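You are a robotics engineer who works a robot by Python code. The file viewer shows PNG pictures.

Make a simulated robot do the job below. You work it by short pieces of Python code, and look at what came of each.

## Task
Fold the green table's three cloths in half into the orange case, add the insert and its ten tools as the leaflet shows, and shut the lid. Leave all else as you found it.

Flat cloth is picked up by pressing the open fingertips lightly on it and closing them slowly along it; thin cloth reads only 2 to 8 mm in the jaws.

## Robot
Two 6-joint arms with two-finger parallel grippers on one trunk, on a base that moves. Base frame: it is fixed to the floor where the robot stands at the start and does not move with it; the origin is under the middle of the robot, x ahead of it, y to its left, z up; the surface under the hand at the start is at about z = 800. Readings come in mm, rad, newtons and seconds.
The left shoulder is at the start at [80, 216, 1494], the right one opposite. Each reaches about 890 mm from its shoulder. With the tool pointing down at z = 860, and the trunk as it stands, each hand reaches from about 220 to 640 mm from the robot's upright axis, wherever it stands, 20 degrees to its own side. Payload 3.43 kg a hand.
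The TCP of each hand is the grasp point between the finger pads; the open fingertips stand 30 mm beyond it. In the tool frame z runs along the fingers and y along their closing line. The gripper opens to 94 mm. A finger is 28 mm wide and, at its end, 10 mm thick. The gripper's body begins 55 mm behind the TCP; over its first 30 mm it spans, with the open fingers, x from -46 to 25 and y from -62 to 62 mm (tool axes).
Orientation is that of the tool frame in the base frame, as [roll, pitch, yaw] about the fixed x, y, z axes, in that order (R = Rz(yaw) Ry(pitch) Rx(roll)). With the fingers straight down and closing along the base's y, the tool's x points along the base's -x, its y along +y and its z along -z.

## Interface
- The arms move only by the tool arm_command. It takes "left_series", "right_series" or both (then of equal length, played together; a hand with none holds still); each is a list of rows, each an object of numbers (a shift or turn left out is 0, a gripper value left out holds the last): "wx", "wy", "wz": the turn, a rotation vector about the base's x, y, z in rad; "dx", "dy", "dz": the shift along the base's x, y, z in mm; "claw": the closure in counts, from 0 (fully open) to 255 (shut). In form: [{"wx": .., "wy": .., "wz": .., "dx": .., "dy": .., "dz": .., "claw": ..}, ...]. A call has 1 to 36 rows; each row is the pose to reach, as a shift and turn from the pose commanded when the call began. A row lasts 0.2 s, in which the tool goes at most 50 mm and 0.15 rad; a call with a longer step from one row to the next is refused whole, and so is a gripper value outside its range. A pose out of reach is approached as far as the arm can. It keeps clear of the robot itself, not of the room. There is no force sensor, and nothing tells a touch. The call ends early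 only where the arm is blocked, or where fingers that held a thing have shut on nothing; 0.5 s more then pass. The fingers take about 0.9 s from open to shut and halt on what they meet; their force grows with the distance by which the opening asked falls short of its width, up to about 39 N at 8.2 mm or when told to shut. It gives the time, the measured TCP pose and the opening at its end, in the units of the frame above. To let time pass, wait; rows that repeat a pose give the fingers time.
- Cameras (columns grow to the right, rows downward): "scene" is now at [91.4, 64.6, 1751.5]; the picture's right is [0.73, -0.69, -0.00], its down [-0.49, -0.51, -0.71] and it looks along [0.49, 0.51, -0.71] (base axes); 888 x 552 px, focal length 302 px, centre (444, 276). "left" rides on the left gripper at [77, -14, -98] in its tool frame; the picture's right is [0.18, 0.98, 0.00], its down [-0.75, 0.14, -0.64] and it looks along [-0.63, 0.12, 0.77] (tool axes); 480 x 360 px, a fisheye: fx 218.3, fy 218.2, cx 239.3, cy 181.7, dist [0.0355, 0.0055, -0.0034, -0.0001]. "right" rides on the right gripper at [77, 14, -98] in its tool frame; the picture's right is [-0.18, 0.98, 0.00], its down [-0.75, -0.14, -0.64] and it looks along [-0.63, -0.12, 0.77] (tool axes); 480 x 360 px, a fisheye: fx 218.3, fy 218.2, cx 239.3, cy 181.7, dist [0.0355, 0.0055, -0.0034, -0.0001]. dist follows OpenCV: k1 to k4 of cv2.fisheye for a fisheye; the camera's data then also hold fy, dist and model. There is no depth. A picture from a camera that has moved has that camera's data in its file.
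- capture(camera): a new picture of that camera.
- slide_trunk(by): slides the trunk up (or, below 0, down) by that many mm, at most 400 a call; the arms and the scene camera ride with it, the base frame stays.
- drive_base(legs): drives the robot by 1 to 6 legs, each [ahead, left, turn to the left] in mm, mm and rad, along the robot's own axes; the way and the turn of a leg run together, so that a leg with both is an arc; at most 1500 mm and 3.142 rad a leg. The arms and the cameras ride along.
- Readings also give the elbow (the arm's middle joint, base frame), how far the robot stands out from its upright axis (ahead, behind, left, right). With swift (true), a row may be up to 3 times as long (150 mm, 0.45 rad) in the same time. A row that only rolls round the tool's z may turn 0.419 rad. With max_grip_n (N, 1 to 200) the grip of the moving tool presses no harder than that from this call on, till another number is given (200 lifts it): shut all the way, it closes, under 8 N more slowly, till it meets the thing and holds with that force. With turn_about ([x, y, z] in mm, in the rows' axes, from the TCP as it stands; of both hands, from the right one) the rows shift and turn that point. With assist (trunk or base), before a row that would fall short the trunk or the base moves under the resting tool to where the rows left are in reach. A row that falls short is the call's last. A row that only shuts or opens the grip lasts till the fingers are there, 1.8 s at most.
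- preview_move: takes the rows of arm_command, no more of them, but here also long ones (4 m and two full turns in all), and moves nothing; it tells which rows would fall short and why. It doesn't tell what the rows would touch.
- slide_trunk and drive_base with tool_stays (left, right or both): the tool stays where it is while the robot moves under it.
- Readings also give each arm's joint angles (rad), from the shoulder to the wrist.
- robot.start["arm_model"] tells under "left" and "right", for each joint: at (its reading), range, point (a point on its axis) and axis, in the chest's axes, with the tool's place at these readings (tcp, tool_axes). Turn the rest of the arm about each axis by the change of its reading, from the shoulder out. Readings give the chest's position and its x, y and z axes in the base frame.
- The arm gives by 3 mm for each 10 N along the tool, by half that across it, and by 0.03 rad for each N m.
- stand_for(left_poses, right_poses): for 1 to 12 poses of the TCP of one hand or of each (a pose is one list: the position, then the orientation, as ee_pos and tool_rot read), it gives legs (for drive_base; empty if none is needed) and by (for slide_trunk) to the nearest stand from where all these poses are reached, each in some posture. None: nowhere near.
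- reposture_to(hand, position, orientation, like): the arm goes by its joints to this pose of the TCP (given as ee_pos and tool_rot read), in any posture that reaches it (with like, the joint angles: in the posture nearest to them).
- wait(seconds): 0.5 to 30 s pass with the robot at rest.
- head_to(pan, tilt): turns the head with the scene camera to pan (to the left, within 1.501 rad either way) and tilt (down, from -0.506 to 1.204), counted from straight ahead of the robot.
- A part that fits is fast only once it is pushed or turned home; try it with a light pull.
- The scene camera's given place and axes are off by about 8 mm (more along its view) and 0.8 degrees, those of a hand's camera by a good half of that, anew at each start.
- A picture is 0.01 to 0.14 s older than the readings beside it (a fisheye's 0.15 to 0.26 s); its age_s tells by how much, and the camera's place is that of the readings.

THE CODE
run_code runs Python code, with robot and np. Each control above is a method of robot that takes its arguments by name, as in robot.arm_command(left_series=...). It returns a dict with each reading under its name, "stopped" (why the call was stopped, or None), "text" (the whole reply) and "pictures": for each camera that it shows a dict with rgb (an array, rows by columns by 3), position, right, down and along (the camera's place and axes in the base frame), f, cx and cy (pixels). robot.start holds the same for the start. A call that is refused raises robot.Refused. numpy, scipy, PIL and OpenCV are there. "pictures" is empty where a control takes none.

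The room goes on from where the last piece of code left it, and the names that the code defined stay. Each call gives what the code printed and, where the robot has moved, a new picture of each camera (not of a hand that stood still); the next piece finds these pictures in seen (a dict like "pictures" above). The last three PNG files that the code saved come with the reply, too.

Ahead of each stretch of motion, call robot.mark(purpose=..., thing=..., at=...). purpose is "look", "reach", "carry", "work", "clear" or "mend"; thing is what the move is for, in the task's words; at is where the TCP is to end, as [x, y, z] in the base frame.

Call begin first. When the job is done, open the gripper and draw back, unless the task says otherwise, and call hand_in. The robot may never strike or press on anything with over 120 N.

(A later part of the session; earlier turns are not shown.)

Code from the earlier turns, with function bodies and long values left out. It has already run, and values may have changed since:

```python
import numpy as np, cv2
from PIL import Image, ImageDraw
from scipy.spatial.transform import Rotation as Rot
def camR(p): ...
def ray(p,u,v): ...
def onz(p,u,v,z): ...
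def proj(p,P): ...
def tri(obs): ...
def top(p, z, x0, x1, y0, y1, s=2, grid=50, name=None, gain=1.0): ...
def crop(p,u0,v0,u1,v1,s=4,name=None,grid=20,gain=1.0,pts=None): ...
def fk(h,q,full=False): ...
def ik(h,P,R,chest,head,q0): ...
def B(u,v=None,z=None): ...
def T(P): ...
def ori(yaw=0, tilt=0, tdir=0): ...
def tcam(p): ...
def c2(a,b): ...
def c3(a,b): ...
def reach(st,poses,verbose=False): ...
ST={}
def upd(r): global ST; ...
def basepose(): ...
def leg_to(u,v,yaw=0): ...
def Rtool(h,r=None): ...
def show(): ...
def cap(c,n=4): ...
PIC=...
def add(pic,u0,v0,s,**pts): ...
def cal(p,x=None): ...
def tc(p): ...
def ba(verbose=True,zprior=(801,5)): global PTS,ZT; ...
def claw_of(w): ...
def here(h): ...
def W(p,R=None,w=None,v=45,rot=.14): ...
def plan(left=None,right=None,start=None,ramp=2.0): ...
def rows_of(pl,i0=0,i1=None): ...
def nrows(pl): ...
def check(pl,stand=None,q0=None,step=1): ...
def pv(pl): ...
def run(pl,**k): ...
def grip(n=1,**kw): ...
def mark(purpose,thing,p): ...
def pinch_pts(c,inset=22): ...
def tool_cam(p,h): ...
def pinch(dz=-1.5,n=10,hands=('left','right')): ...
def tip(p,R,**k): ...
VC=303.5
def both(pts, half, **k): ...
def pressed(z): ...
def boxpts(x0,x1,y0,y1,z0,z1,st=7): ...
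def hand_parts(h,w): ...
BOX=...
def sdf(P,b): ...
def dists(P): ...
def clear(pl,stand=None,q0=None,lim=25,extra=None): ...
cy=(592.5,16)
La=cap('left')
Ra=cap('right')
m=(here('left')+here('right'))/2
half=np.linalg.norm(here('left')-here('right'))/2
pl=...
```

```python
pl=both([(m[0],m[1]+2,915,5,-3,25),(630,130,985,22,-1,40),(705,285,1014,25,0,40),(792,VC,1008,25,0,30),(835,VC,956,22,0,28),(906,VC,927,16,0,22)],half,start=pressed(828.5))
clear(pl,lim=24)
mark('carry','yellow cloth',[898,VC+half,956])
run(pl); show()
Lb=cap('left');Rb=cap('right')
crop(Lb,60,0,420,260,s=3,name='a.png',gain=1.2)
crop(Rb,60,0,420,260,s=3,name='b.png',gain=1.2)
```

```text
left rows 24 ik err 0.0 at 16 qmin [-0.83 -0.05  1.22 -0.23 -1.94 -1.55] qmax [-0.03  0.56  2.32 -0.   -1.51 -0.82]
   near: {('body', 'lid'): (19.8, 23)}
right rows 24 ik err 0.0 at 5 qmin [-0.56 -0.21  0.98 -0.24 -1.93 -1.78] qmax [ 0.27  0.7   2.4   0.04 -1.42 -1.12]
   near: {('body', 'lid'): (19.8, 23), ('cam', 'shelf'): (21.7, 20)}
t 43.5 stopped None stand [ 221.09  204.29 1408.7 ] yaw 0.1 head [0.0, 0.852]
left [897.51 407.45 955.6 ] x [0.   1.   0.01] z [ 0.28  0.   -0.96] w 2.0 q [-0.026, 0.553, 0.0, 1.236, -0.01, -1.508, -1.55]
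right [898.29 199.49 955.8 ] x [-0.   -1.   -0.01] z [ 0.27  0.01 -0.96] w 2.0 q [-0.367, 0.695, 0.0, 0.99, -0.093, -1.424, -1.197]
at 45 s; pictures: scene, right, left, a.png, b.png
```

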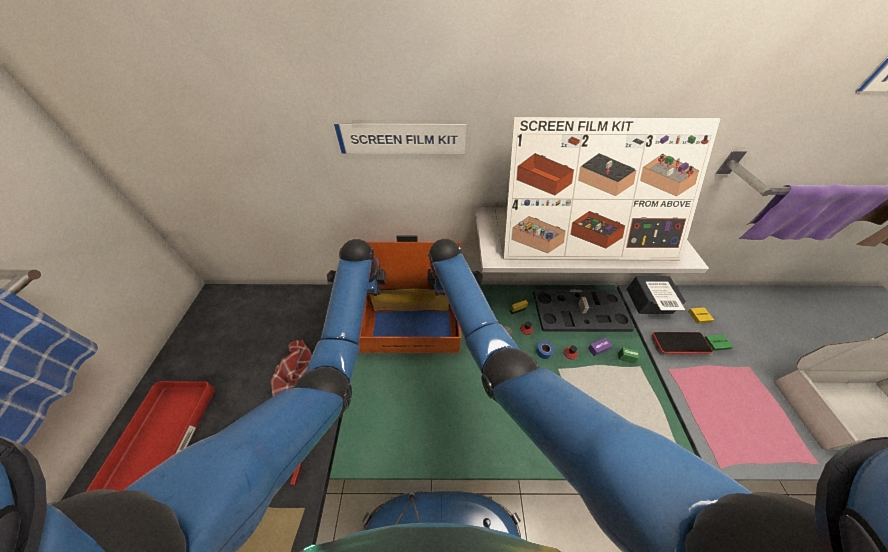

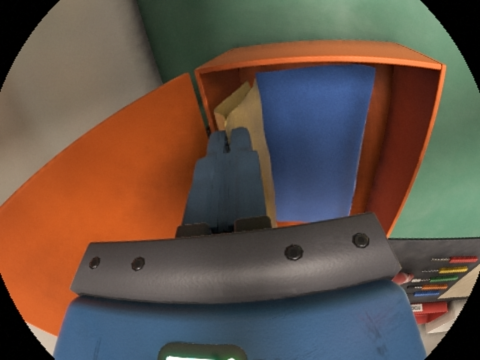

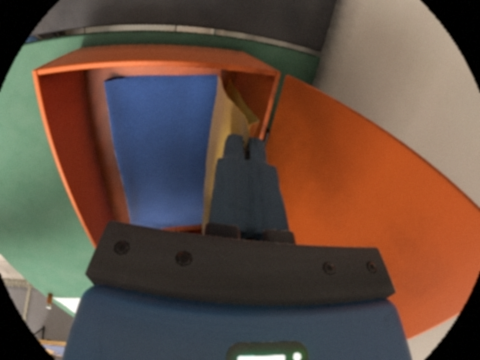

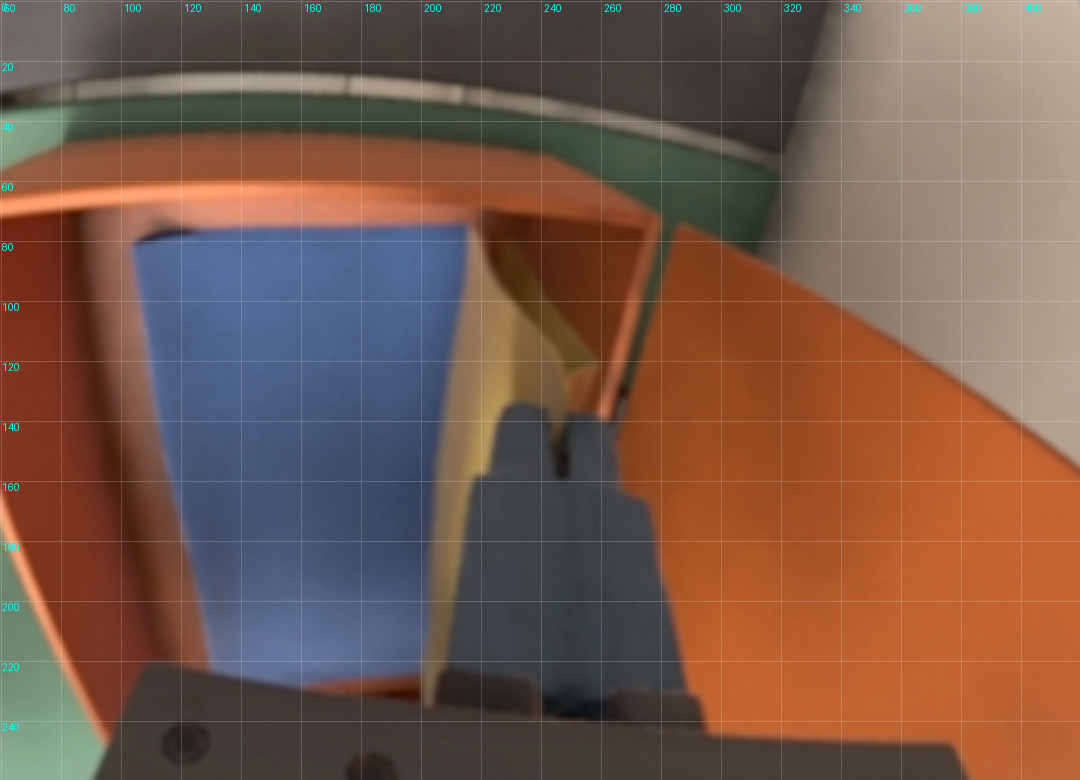

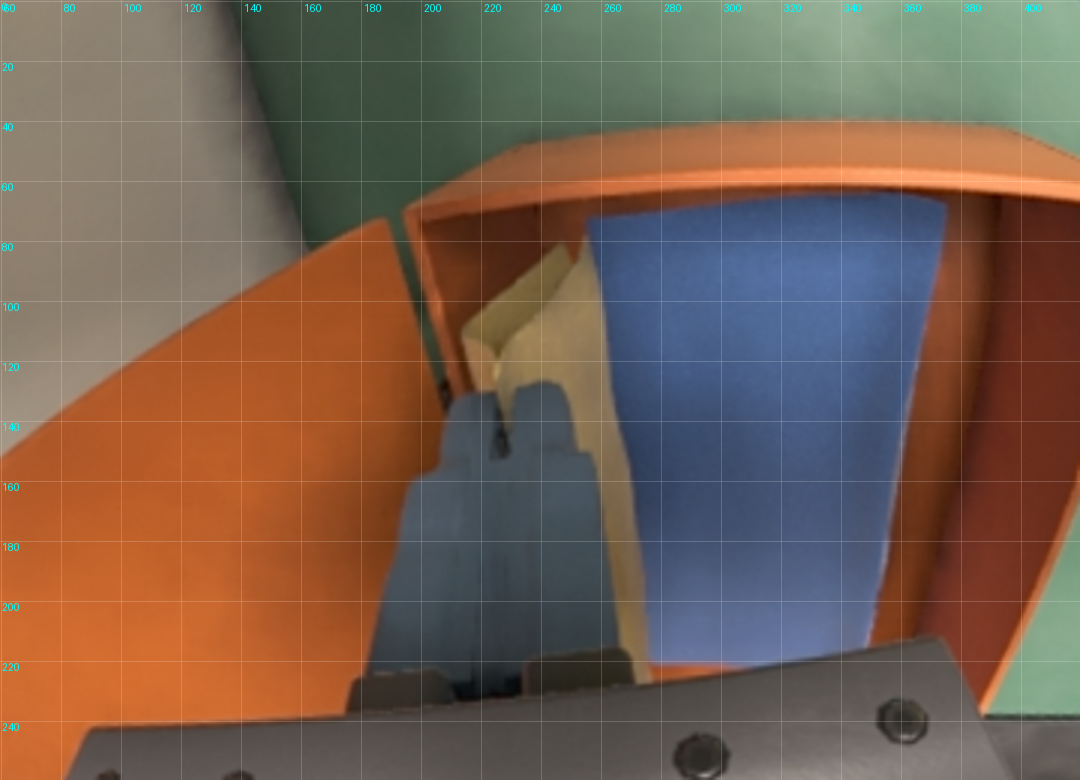

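```python
pl=both([(899,VC,913,14,0,15),(882,VC,902,12,0,15),(842,VC,865,6,0,18),(801,VC,825,0,0,15)],half)
clear(pl,lim=15)
mark('work','yellow cloth',[801,VC+half,855])
run(pl); show()
mark('clear','yellow cloth',[790,VC+half,955])
grip(3,left=26,right=26)
pl=both([(798,VC,828,0,0,8,26),(798,VC,855,0,0,18,26),(799,VC,905,2,0,35,28),(795,VC,925,5,0,35,36)],half)
clear(pl,lim=15)
run(pl); show()
Lc=cap('left');Rc=cap('right')
top(tc(Lc),811,740,950,140,470,s=3,grid=20,name='a.png',gain=1.3)
top(tc(Rc),811,740,950,140,470,s=3,grid=20,name='b.png',gain=1.4)
```

```text
left rows 11 ik err 0.0 at 3 qmin [-0.03  0.42  1.16 -0.01 -1.58 -1.55] qmax [-0.03  0.56  1.22  0.   -1.5  -1.54]
   near: {('body', 'front'): (13.0, 10)}
right rows 11 ik err 0.0 at 3 qmin [-0.4   0.58  0.9  -0.09 -1.48 -1.2 ] qmax [-0.37  0.7   0.98  0.   -1.41 -1.17]
   near: {('body', 'front'): (13.0, 10)}
t 47.5 stopped None stand [ 221.11  204.07 1408.7 ] yaw 0.11 head [0.0, 0.852]
left [800.87 406.24 854.8 ] x [ 0.  1. -0.] z [ 0. -0. -1.] w 2.0 q [-0.028, 0.422, 0.0, 1.161, 0.003, -1.581, -1.546]
right [801.   200.63 854.8 ] x [-0. -1.  0.] z [ 0.01 -0.   -1.  ] w 2.0 q [-0.401, 0.578, 0.0, 0.904, -0.005, -1.477, -1.164]
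left rows 7 ik err 0.0 at 6 qmin [-0.03  0.36  1.17 -0.   -1.84 -1.55] qmax [-0.03  0.42  1.56  0.   -1.58 -1.54]
   near: {('finger', 'front'): (4.8, 3), ('body', 'front'): (13.2, 0)}
right rows 7 ik err 0.0 at 6 qmin [-0.42  0.49  0.91 -0.04 -1.77 -1.17] qmax [-0.4   0.57  1.36  0.   -1.48 -1.16]
   near: {('finger', 'front'): (4.8, 3), ('body', 'front'): (12.9, 0)}
t 51.4 stopped None stand [ 221.78  204.15 1408.7 ] yaw 0.1 head [0.0, 0.852]
left [792.78 406.74 955.3 ] x [0. 1. 0.] z [ 0.09  0.   -1.  ] w 36.0 q [-0.031, 0.365, 0.0, 1.564, -0.007, -1.843, -1.546]
right [792.61 200.28 955.5 ] x [ 0.01 -1.    0.  ] z [ 0.08  0.   -1.  ] w 36.0 q [-0.417, 0.494, 0.0, 1.361, -0.033, -1.782, -1.166]
at 51 s; pictures: scene, right, left, a.png, b.png
```

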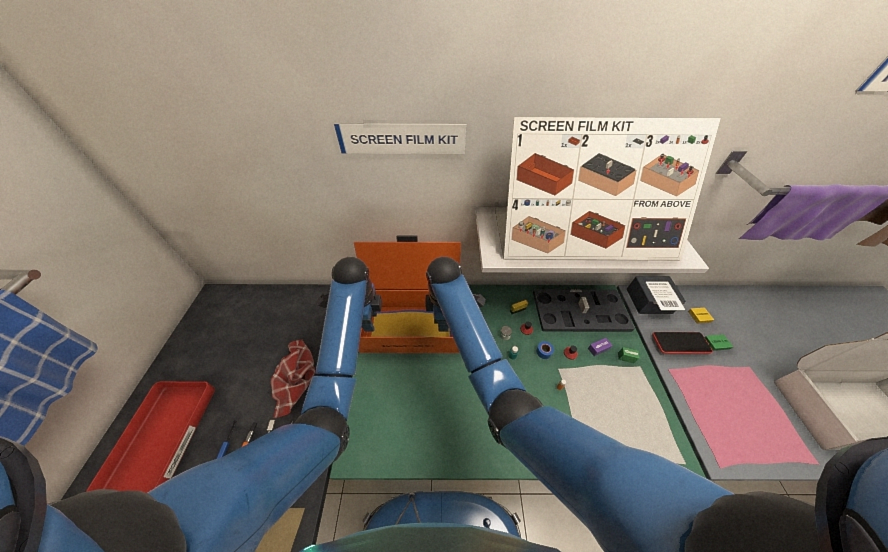

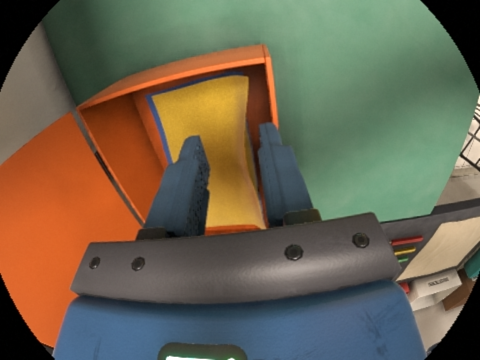

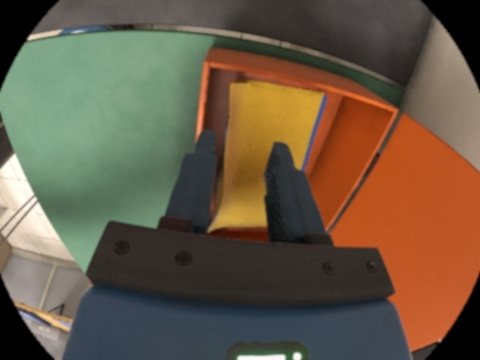

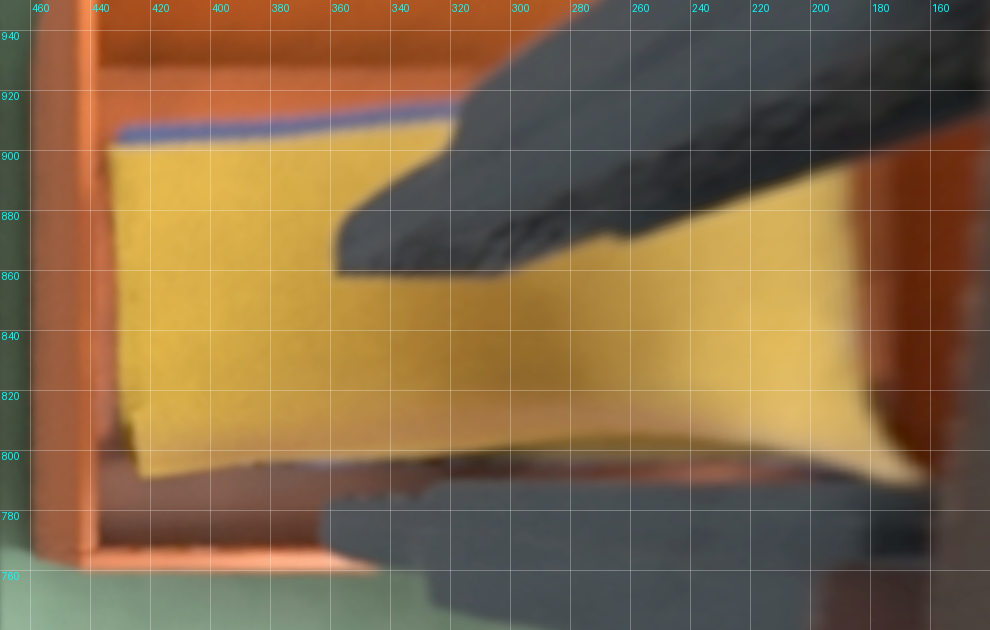

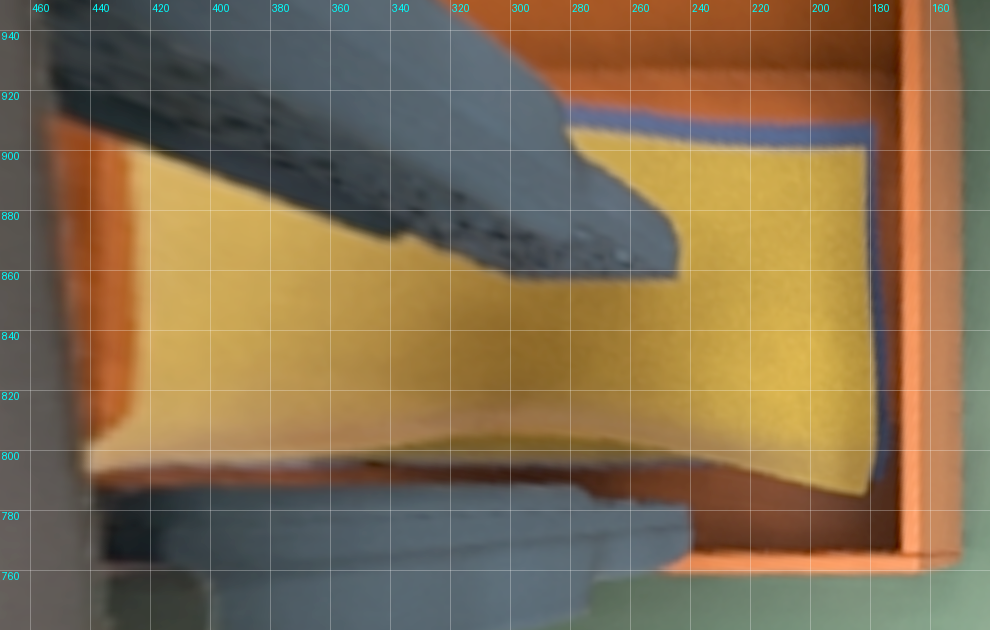

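```python
def side(p,vplane,u0,u1,z0,z1,s=4,name=None,gain=1.8):
    p=tc(p); us=np.arange(u0,u1,1/s); zs=np.arange(z1,z0,-1/s); Z,U=np.meshgrid(zs,us,indexing='ij')
    uv=proj(p,np.stack([U,np.full_like(U,vplane),Z],-1)).astype(np.float32)
    im=cv2.remap(p['rgb'],uv[...,0],uv[...,1],cv2.INTER_CUBIC); im=(255*(im/255.)**(1/gain)).astype(np.uint8)
    I=Image.fromarray(im); D=ImageDraw.Draw(I,'RGBA')
    for z in range(int(np.ceil(z0/10)*10),z1,10): D.line([(0,(z1-z)*s),(I.width,(z1-z)*s)],fill=(255,255,255,50)); D.text((2,(z1-z)*s),str(z),fill=(0,255,255,255))
    for u in range(int(np.ceil(u0/20)*20),u1,20): D.line([((u-u0)*s,0),((u-u0)*s,I.height)],fill=(255,255,255,50)); D.text(((u-u0)*s,2),str(u),fill=(0,255,255,255))
    if name: I.save(name)
    return I
side(PIC['R2'],166,740,950,780,910,name='a.png')
side(PIC['L2'],166,740,950,780,910,name='b.png')
crop(PIC['R2'],160,70,380,200,s=6,name='c.png',gain=1.7)
```

```text
at 51 s; pictures: a.png, b.png, c.png
```

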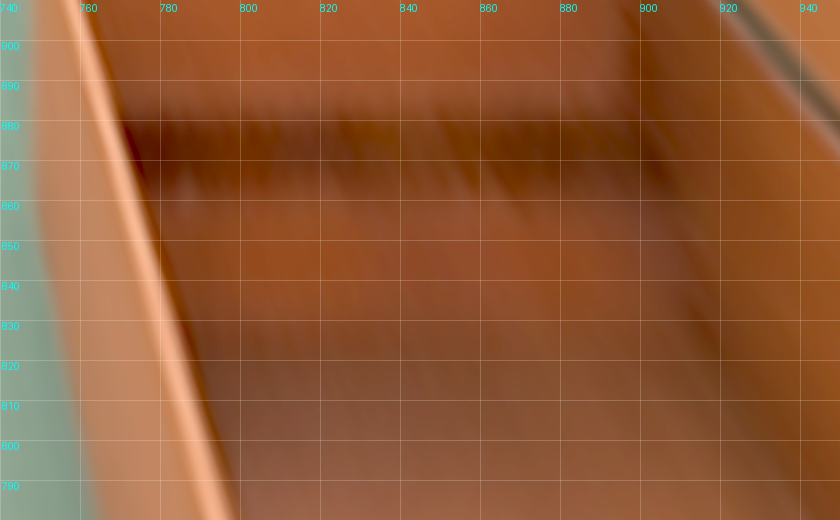

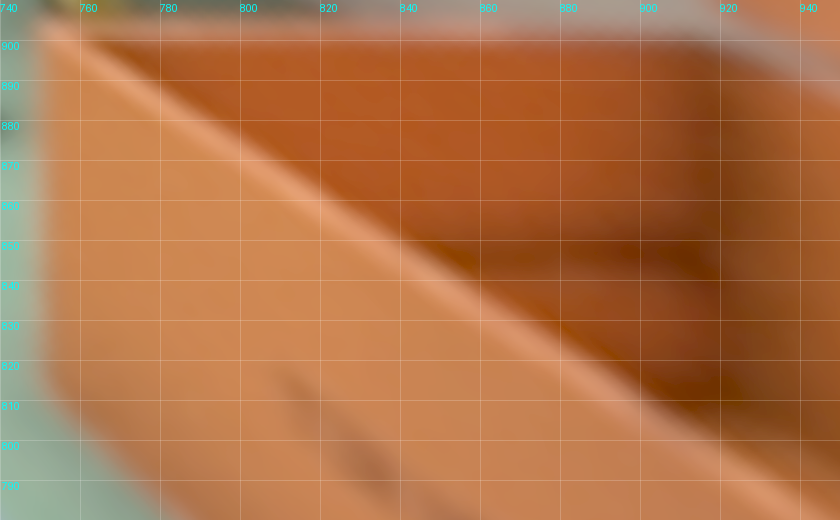

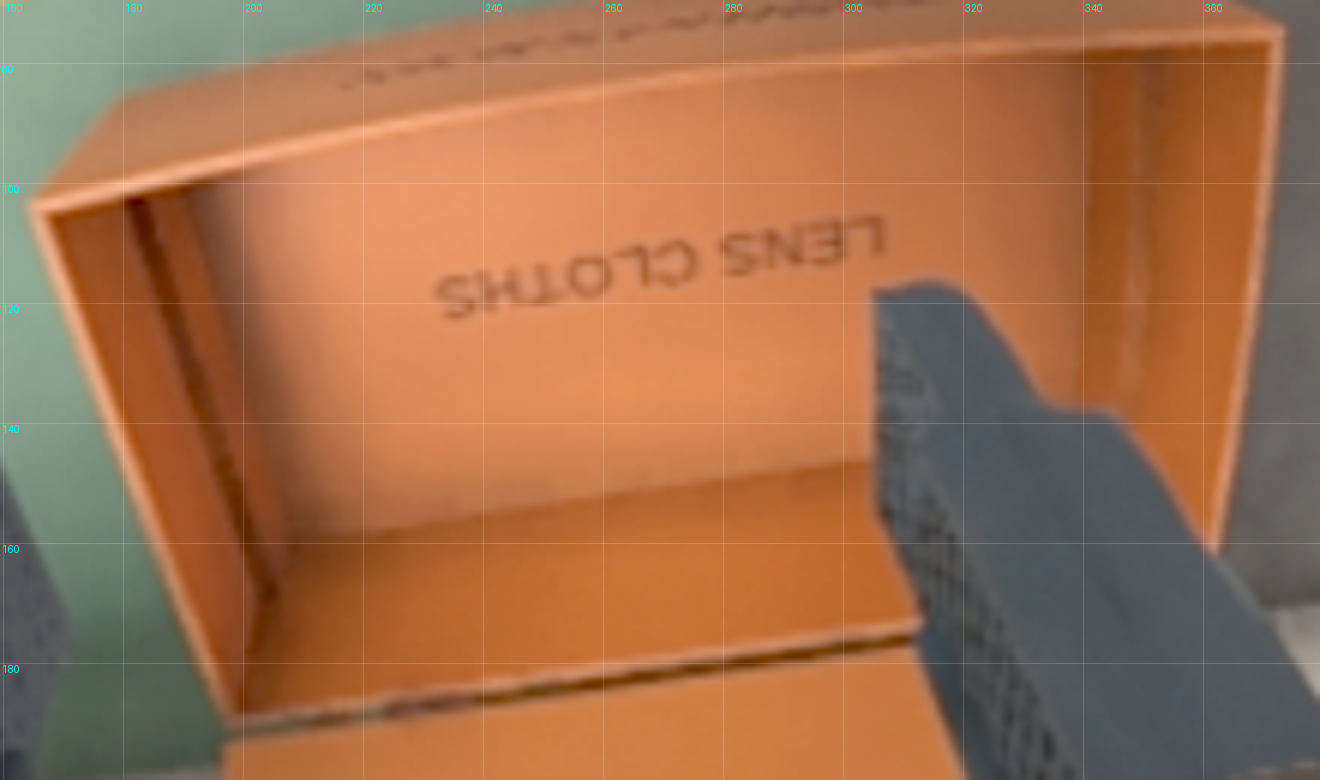

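```python
half=104; cw=(593,-273); dv=204
pl=both([(715,255,920,2,0,45,44),(cw[0],cw[1]+dv,880,0,1.8,45,50)],half)
q=clear(pl)
mark('reach','white cloth',[590,-169,830])
run(pl); show()
leg=leg_to(221,0); print(leg)
upd(robot.drive_base(legs=[leg])); show()
```

```text
left rows 13 ik err 0.0 at 3 qmin [-0.93  0.09  1.42 -0.01 -1.96 -1.54] qmax [-0.04  0.36  1.89  0.   -1.79 -0.61]
   near: {}
right rows 13 ik err 0.0 at 1 qmin [-0.42 -0.1   1.4  -0.03 -1.97 -2.1 ] qmax [ 0.5   0.47  2.06  0.   -1.8  -1.17]
   near: {}
t 54.5 stopped None stand [ 221.02  204.42 1408.7 ] yaw 0.11 head [0.0, 0.852]
left [589.42  34.97 910.2 ] x [-0.03  1.   -0.  ] z [ 0. -0. -1.] w 50.0 q [-0.93, 0.36, 0.0, 1.429, -0.002, -1.784, -0.609]
right [ 595.42 -172.91  910.2 ] x [ 0.03 -1.   -0.  ] z [ 0.01  0.   -1.  ] w 50.0 q [0.508, -0.04, 0.0, 1.948, 0.007, -1.902, -2.1]
[-0.2138238208425145, -204.41497009350243, -0.0018599325743610118]
t 57.0 stopped None stand [ 220.13   -5.29 1408.7 ] yaw -0.21 head [0.0, 0.852]
left [ 587.41 -175.82  909.9 ] x [-0.03  1.   -0.  ] z [ 0. -0. -1.] w 50.0 q [-0.929, 0.358, 0.0, 1.431, 0.0, -1.784, -0.611]
right [ 592.42 -384.41  909.4 ] x [ 0.02 -1.   -0.  ] z [ 0.01  0.   -1.  ] w 50.0 q [0.508, -0.04, 0.0, 1.948, 0.005, -1.901, -2.1]
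at 57 s; pictures: scene, right, left
```

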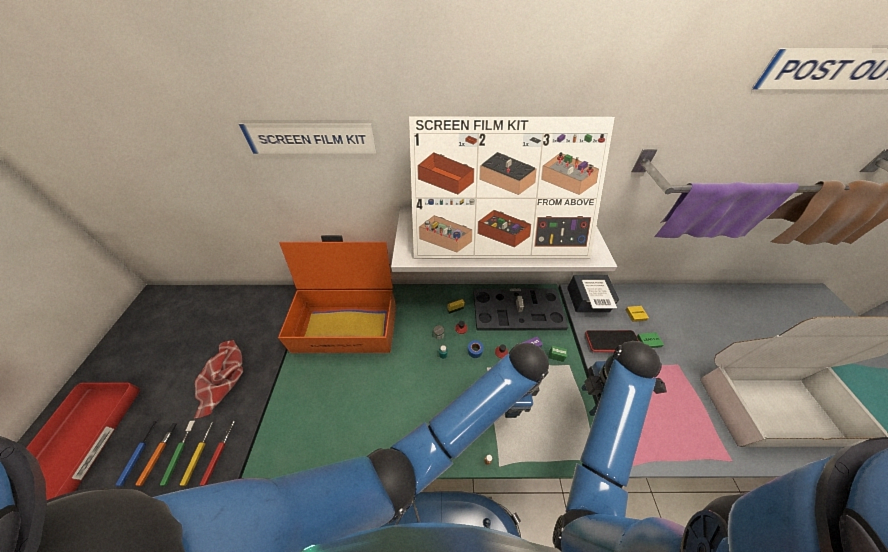

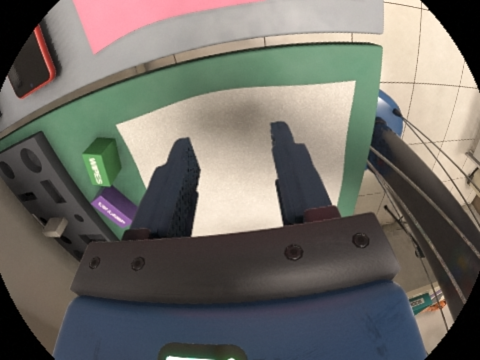

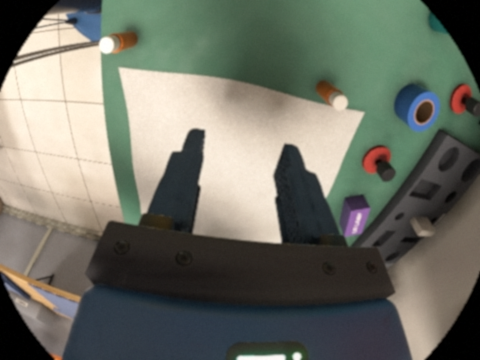

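```python
src8='''
MOUNT={}
def learn_mount(h,p,r):
    R=Rtool(h,r); U,_,Vt=np.linalg.svd(camR(p)); MOUNT[h]=(R.T@(np.array(p['position'])-r[h+'_ee_pos']),R.T@(U@Vt).T)
def tool_from(p):
    t,M=MOUNT[p['cam']]; U,_,Vt=np.linalg.svd(camR(p)); R=(U@Vt).T@M.T
    return np.array(p['position'])-R@t,R
def refresh(*ps):
    for p in ps:
        h=p['cam']; P,R=tool_from(p); ST[h+'_ee_pos']=list(P); ST[h+'_tool_rot']=list(Rot.from_matrix(R).as_euler('xyz'))
'''
open('h8.py','w').write(src8); exec(src8)
for h in ('left','right'):
    learn_mount(h,robot.start['pictures'][h],robot.start); print(MOUNT[h])
Ld=cap('left');Rd=cap('right');Sd=cap('scene')
refresh(Ld,Rd); show()
print(T(onz(cal(Ld),119,67.5,801)),T(onz(cal(Ld),364,111.5,801)),T(onz(cal(Rd),117,124.5,801)),T(onz(cal(Rd),355,81,801)))
crop(Ld,300,0,480,280,s=5,name='a.png',gain=1.4)
crop(Rd,0,100,180,280,s=6,name='b.png',gain=1.6)
crop(Sd,420,275,600,375,s=8,name='c.png',gain=1.6)
```

```text
(array([ 75.91, -15.11, -98.65]), array([[ 0.18, -0.75, -0.63],
       [ 0.98,  0.14,  0.12],
       [-0.  , -0.64,  0.77]]))
(array([ 77.69,  13.59, -98.51]), array([[-0.18, -0.75, -0.63],
       [ 0.98, -0.14, -0.12],
       [-0.  , -0.64,  0.77]]))
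t 57.0 stopped None stand [ 220.13   -5.29 1408.7 ] yaw -0.21 head [0.0, 0.852]
left [ 588.76 -175.77  909.83] x [-0.03  1.   -0.  ] z [ 0. -0. -1.] w 50.0 q [-0.929, 0.358, 0.0, 1.431, 0.0, -1.784, -0.611]
right [ 590.3  -384.01  909.49] x [ 0.02 -1.   -0.  ] z [ 0.01  0.   -1.  ] w 50.0 q [0.508, -0.04, 0.0, 1.948, 0.005, -1.901, -2.1]
[ 463.91 -150.75  801.  ] [ 715.24 -143.72  801.  ] [ 721.15 -391.3   801.  ] [ 471.04 -397.25  801.  ]
at 57 s; pictures: a.png, b.png, c.png
```

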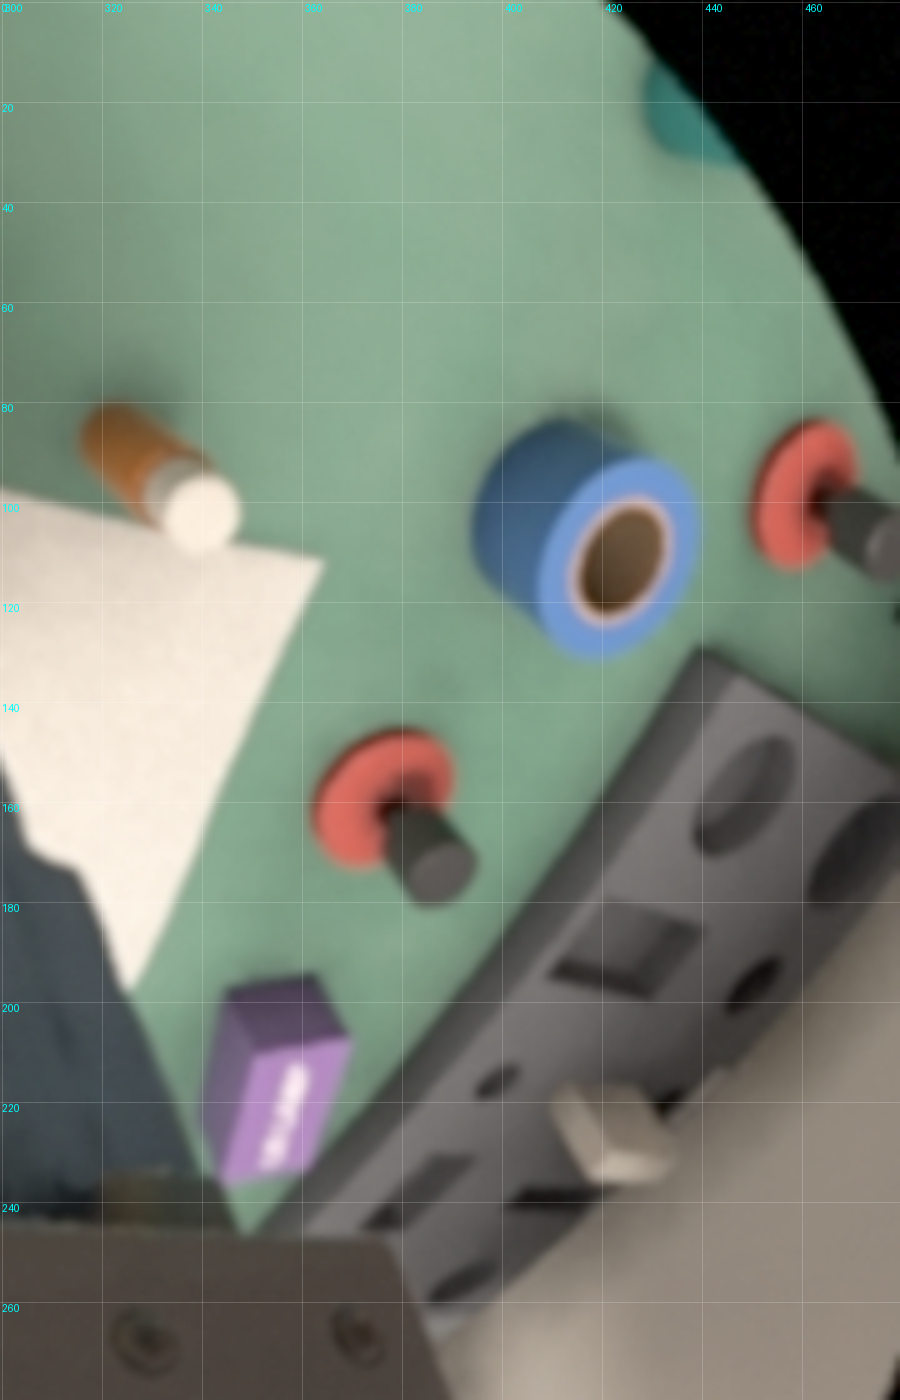

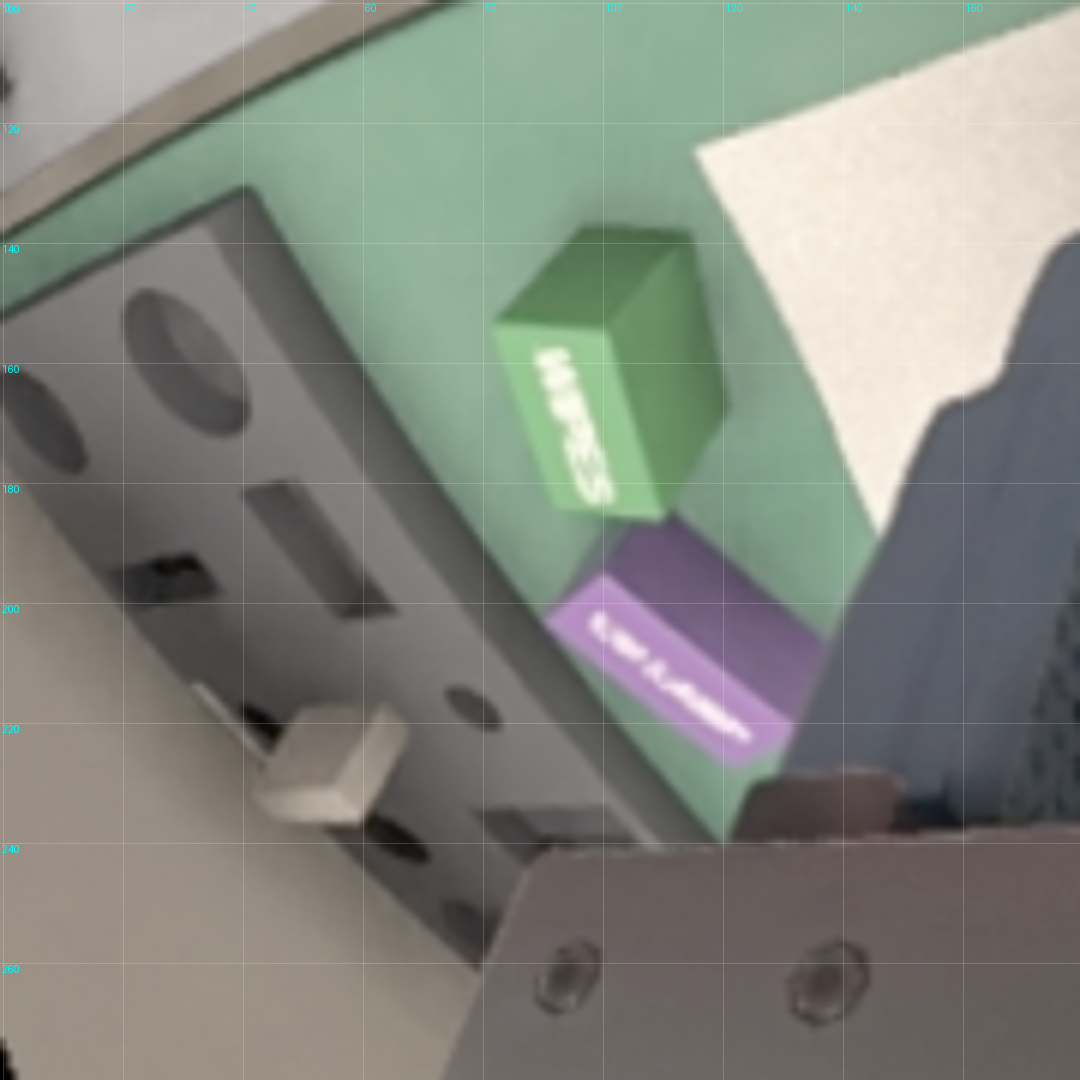

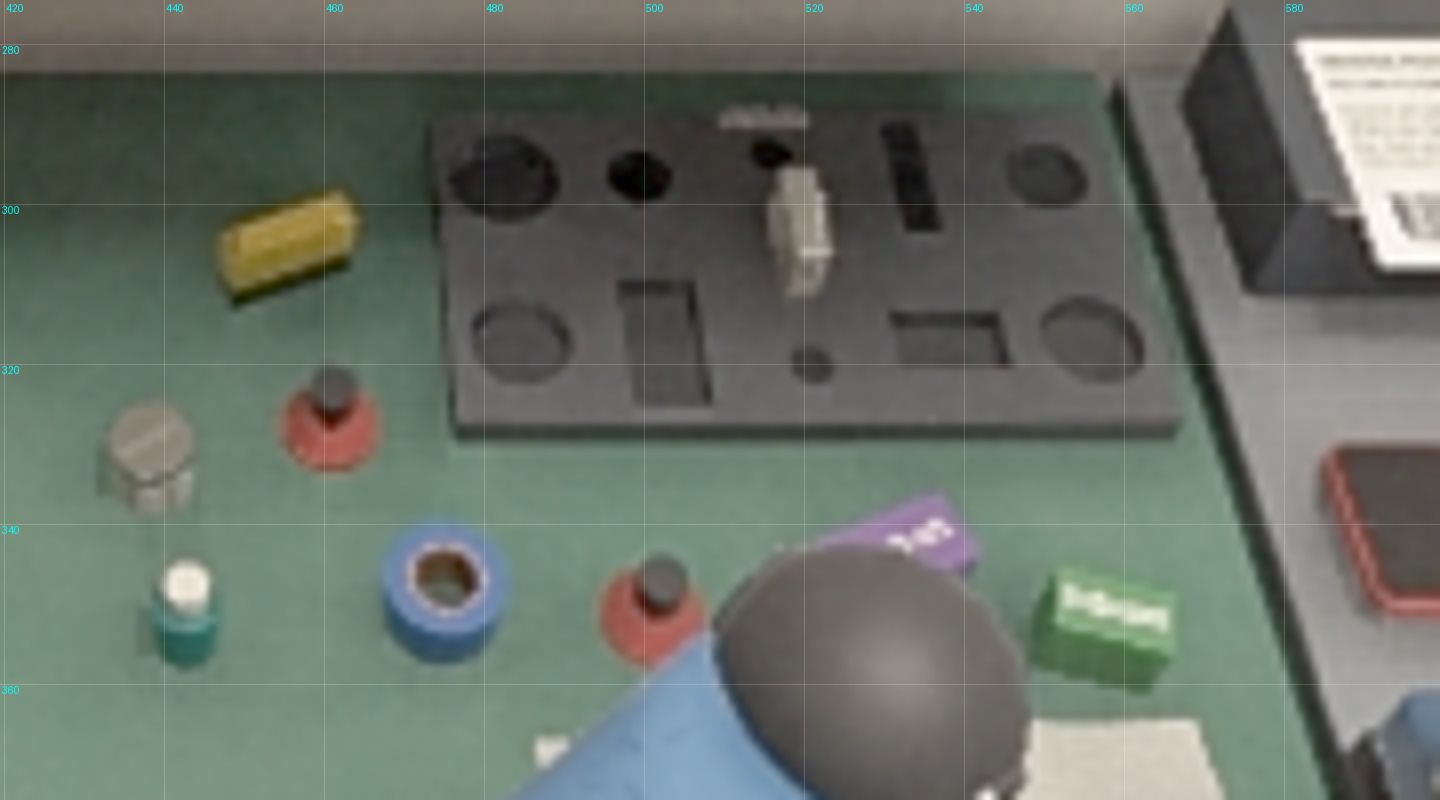

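```python
refresh_on=False
cw=(594.5,-273)
pl=both([(cw[0],cw[1],818,0,1.6,30,50),(cw[0],cw[1],800,0,1.6,10,50)],half)
run(pl); show(); print(ST['pictures'].keys())
if max(here('left')[2],here('right')[2])<834 and not ST['stopped']:
    mark('work','white cloth',[591,-169,829])
    pinch(); show()
Le=cap('left');Re=cap('right')
LOG=[(dict(ST),Le,Re)]
top(tc(Le),801,440,740,-250,-100,s=3,grid=20,name='a.png',gain=1.0)
top(tc(Re),801,440,740,-450,-300,s=3,grid=20,name='b.png',gain=1.0)
```

```text
t 58.4 stopped None stand [ 219.74   -3.98 1408.8 ] yaw -0.2 head [0.0, 0.852]
left [ 589.89 -168.43  831.5 ] x [-0.03  1.   -0.  ] z [-0. -0. -1.] w 50.0 q [-0.916, 0.354, 0.0, 1.19, 0.0, -1.543, -0.623]
right [ 599.56 -376.42  831.2 ] x [ 0.03 -1.    0.  ] z [-0. -0. -1.] w 50.0 q [0.475, -0.049, 0.0, 1.707, -0.003, -1.66, -2.075]
dict_keys([])
t 61.9 stopped None stand [ 218.96   -3.5  1408.7 ] yaw -0.2 head [0.0, 0.852]
left [ 590.49 -168.53  831.5 ] x [-0.03  1.   -0.  ] z [ 0.01 -0.   -1.  ] w 2.0 q [-0.915, 0.356, 0.0, 1.189, -0.002, -1.539, -0.623]
right [ 598.68 -376.22  831.  ] x [ 0.03 -1.    0.  ] z [ 0. -0. -1.] w 2.0 q [0.476, -0.052, 0.0, 1.71, -0.002, -1.655, -2.073]
at 62 s; pictures: scene, right, left, a.png, b.png
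```

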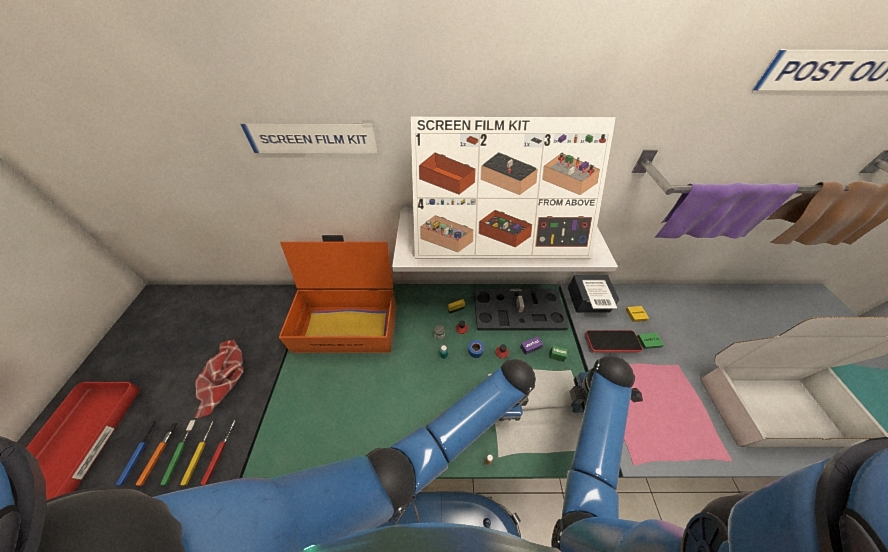

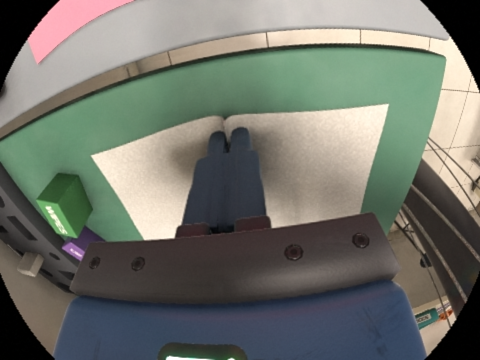

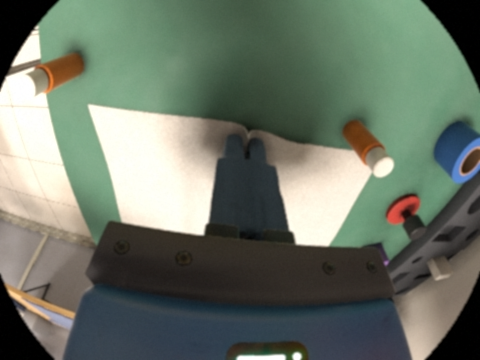

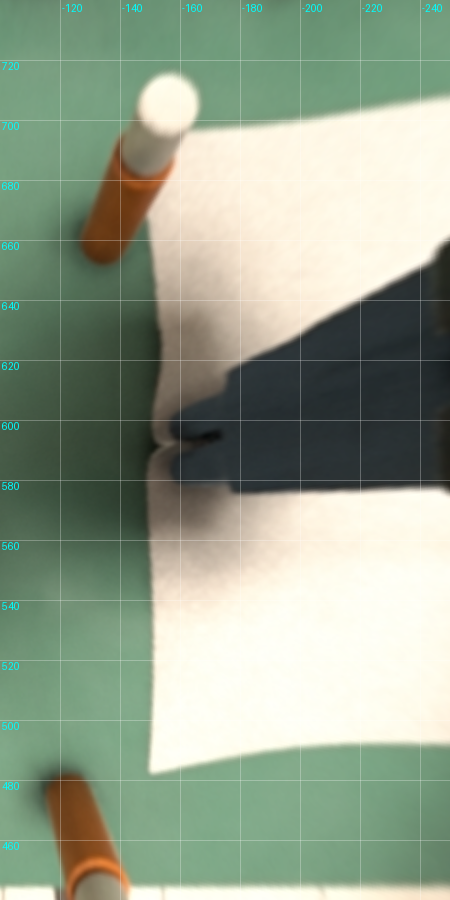

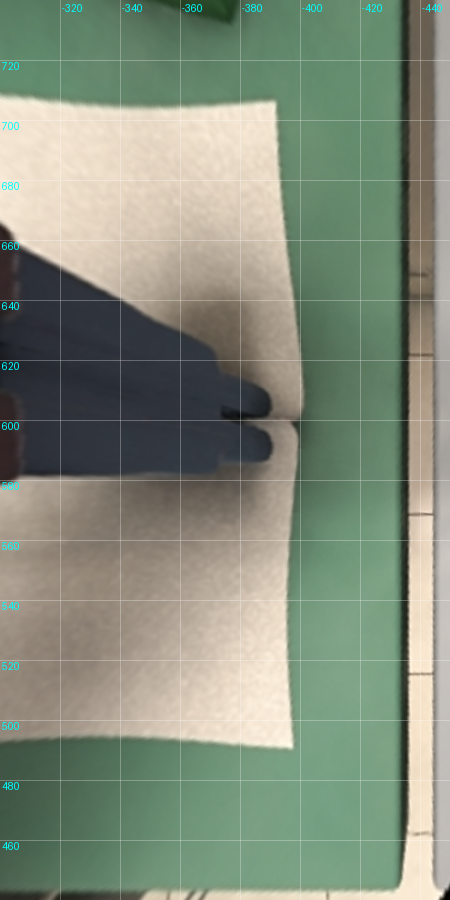

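```python
m=(here('left')+here('right'))/2; half=np.linalg.norm(here('left')-here('right'))/2; print(m,half)
pl=both([(m[0],m[1]-9,850,1,2,20),(m[0],m[1]-14,915,6,2,25),(m[0]+6,m[1]-6,968,16,1.5,30),(630,-130,1000,23,0,42),(690,95,1014,25,0,45)],half,start=pressed(828.5))
clear(pl,lim=30)
mark('carry','white cloth',[898,VC+half,958])
run(pl); show()
if not ST['stopped'] and min(ST['left_width'],ST['right_width'])>1:
    leg=leg_to(221,204); print(leg)
    upd(robot.drive_base(legs=[leg])); show()
```

```text
[ 594.58 -272.37  831.25] 103.92557433086432
left rows 18 ik err 0.0 at 17 qmin [-1.02 -0.04  1.19 -0.3  -1.95 -1.54] qmax [-0.04  0.36  2.33 -0.   -1.54 -0.59]
   near: {}
right rows 18 ik err 0.0 at 8 qmin [-0.63 -0.18  1.72 -0.26 -1.94 -2.14] qmax [ 0.59  0.15  2.43  0.16 -1.66 -1.07]
   near: {}
t 64.1 stopped None stand [ 220.65   -4.41 1408.7 ] yaw -0.2 head [0.0, 0.852]
left [ 588.41 -180.52  969.  ] x [-0.03  1.   -0.  ] z [ 0.17  0.   -0.98] w 2.0 q [-0.997, 0.351, 0.0, 1.621, -0.154, -1.878, -0.595]
right [ 596.23 -382.89  996.3 ] x [ 0.03 -1.    0.01] z [ 0.27  0.   -0.96] w 2.0 q [0.588, -0.077, 0.0, 2.251, 0.161, -1.943, -2.115]
[-0.013710450594362805, 208.4091724330763, 0.003454034290368835]
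t 65.9 stopped None stand [ 220.62  215.36 1408.7 ] yaw 0.01 head [0.0, 0.852]
left [589.18  38.23 970.  ] x [-0.03  1.   -0.01] z [ 0.17 -0.   -0.98] w 2.0 q [-0.995, 0.351, 0.0, 1.621, -0.152, -1.876, -0.595]
right [ 597.8  -163.99  998.3 ] x [ 0.03 -1.    0.01] z [ 0.27 -0.01 -0.96] w 2.0 q [0.586, -0.079, 0.0, 2.251, 0.159, -1.943, -2.115]
at 66 s; pictures: scene, right, left
```

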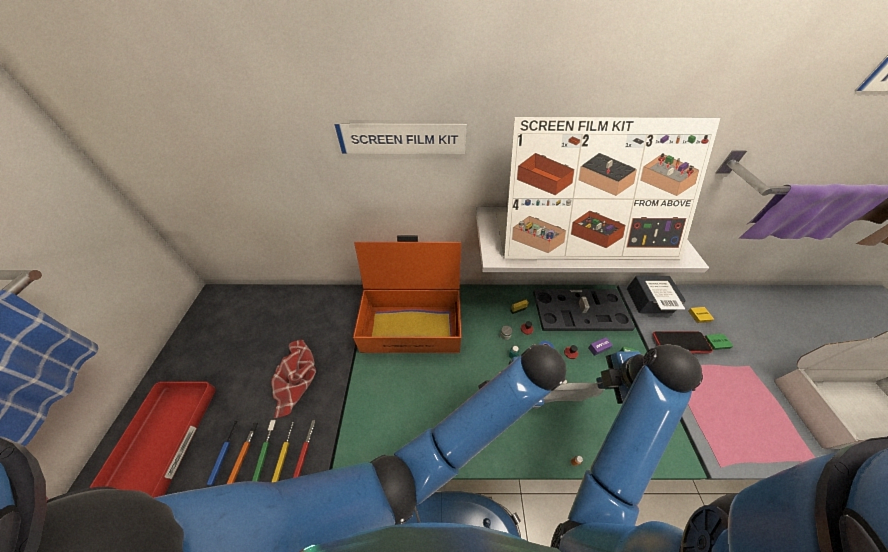

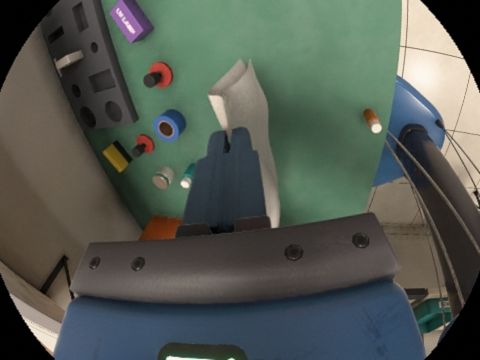

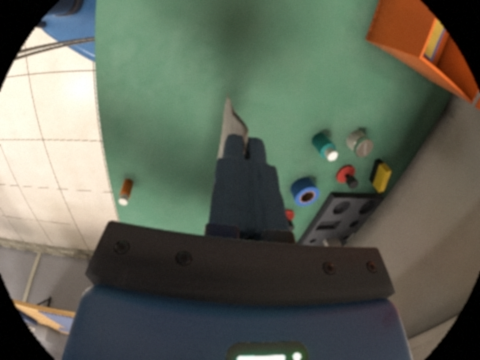

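```python
Lf=cap('left');Rf=cap('right');Sf=cap('scene')
pts=[B(659,-134,800),B(659,-134,842),B(473,-121,800),B(473,-121,842)]
crop(cal(Rf),100,0,420,260,s=4,name='a.png',gain=1.2,pts=pts)
crop(cal(Lf),100,60,420,260,s=4,name='b.png',gain=1.2,pts=pts)
crop(cal(Sf),480,320,660,480,s=6,name='c.png',gain=1.2,pts=pts)
print(ST['text'])
```

```text
t: 65.9
left_ee_pos: [543.4, 230.9, 970.0]
left_tool_rot: [2.971, 0.009, 1.941]
left_width: 2.0
left_joint angles: [-0.995, 0.351, 0.0, 1.621, -0.152, -1.876, -0.595]
left_elbow: [269.0, 402.0, 1081.0]
right_ee_pos: [618.4, 42.9, 998.3]
right_tool_rot: [-2.873, -0.014, -1.203]
right_width: 2.0
right_joint angles: [0.586, -0.079, 0.0, 2.251, 0.159, -1.943, -2.115]
right_elbow: [294.0, 90.0, 1045.0]
trunk travel left (down, up): [-740.0, 100.0]
robot x, y, heading: [136.3, 269.1, 0.335]
stands out: [410.0, 390.0, 370.0, 480.0]
chest position: [137.0, 276.2, 1408.7]
chest axes: [[0.9437, 0.3308, -0.0001], [-0.3308, 0.9437, -0.0054], [-0.0017, 0.0051, 1.0]]
head pan, tilt: [0.0, 0.852]
at 68 s; pictures: a.png, b.png, c.png
```

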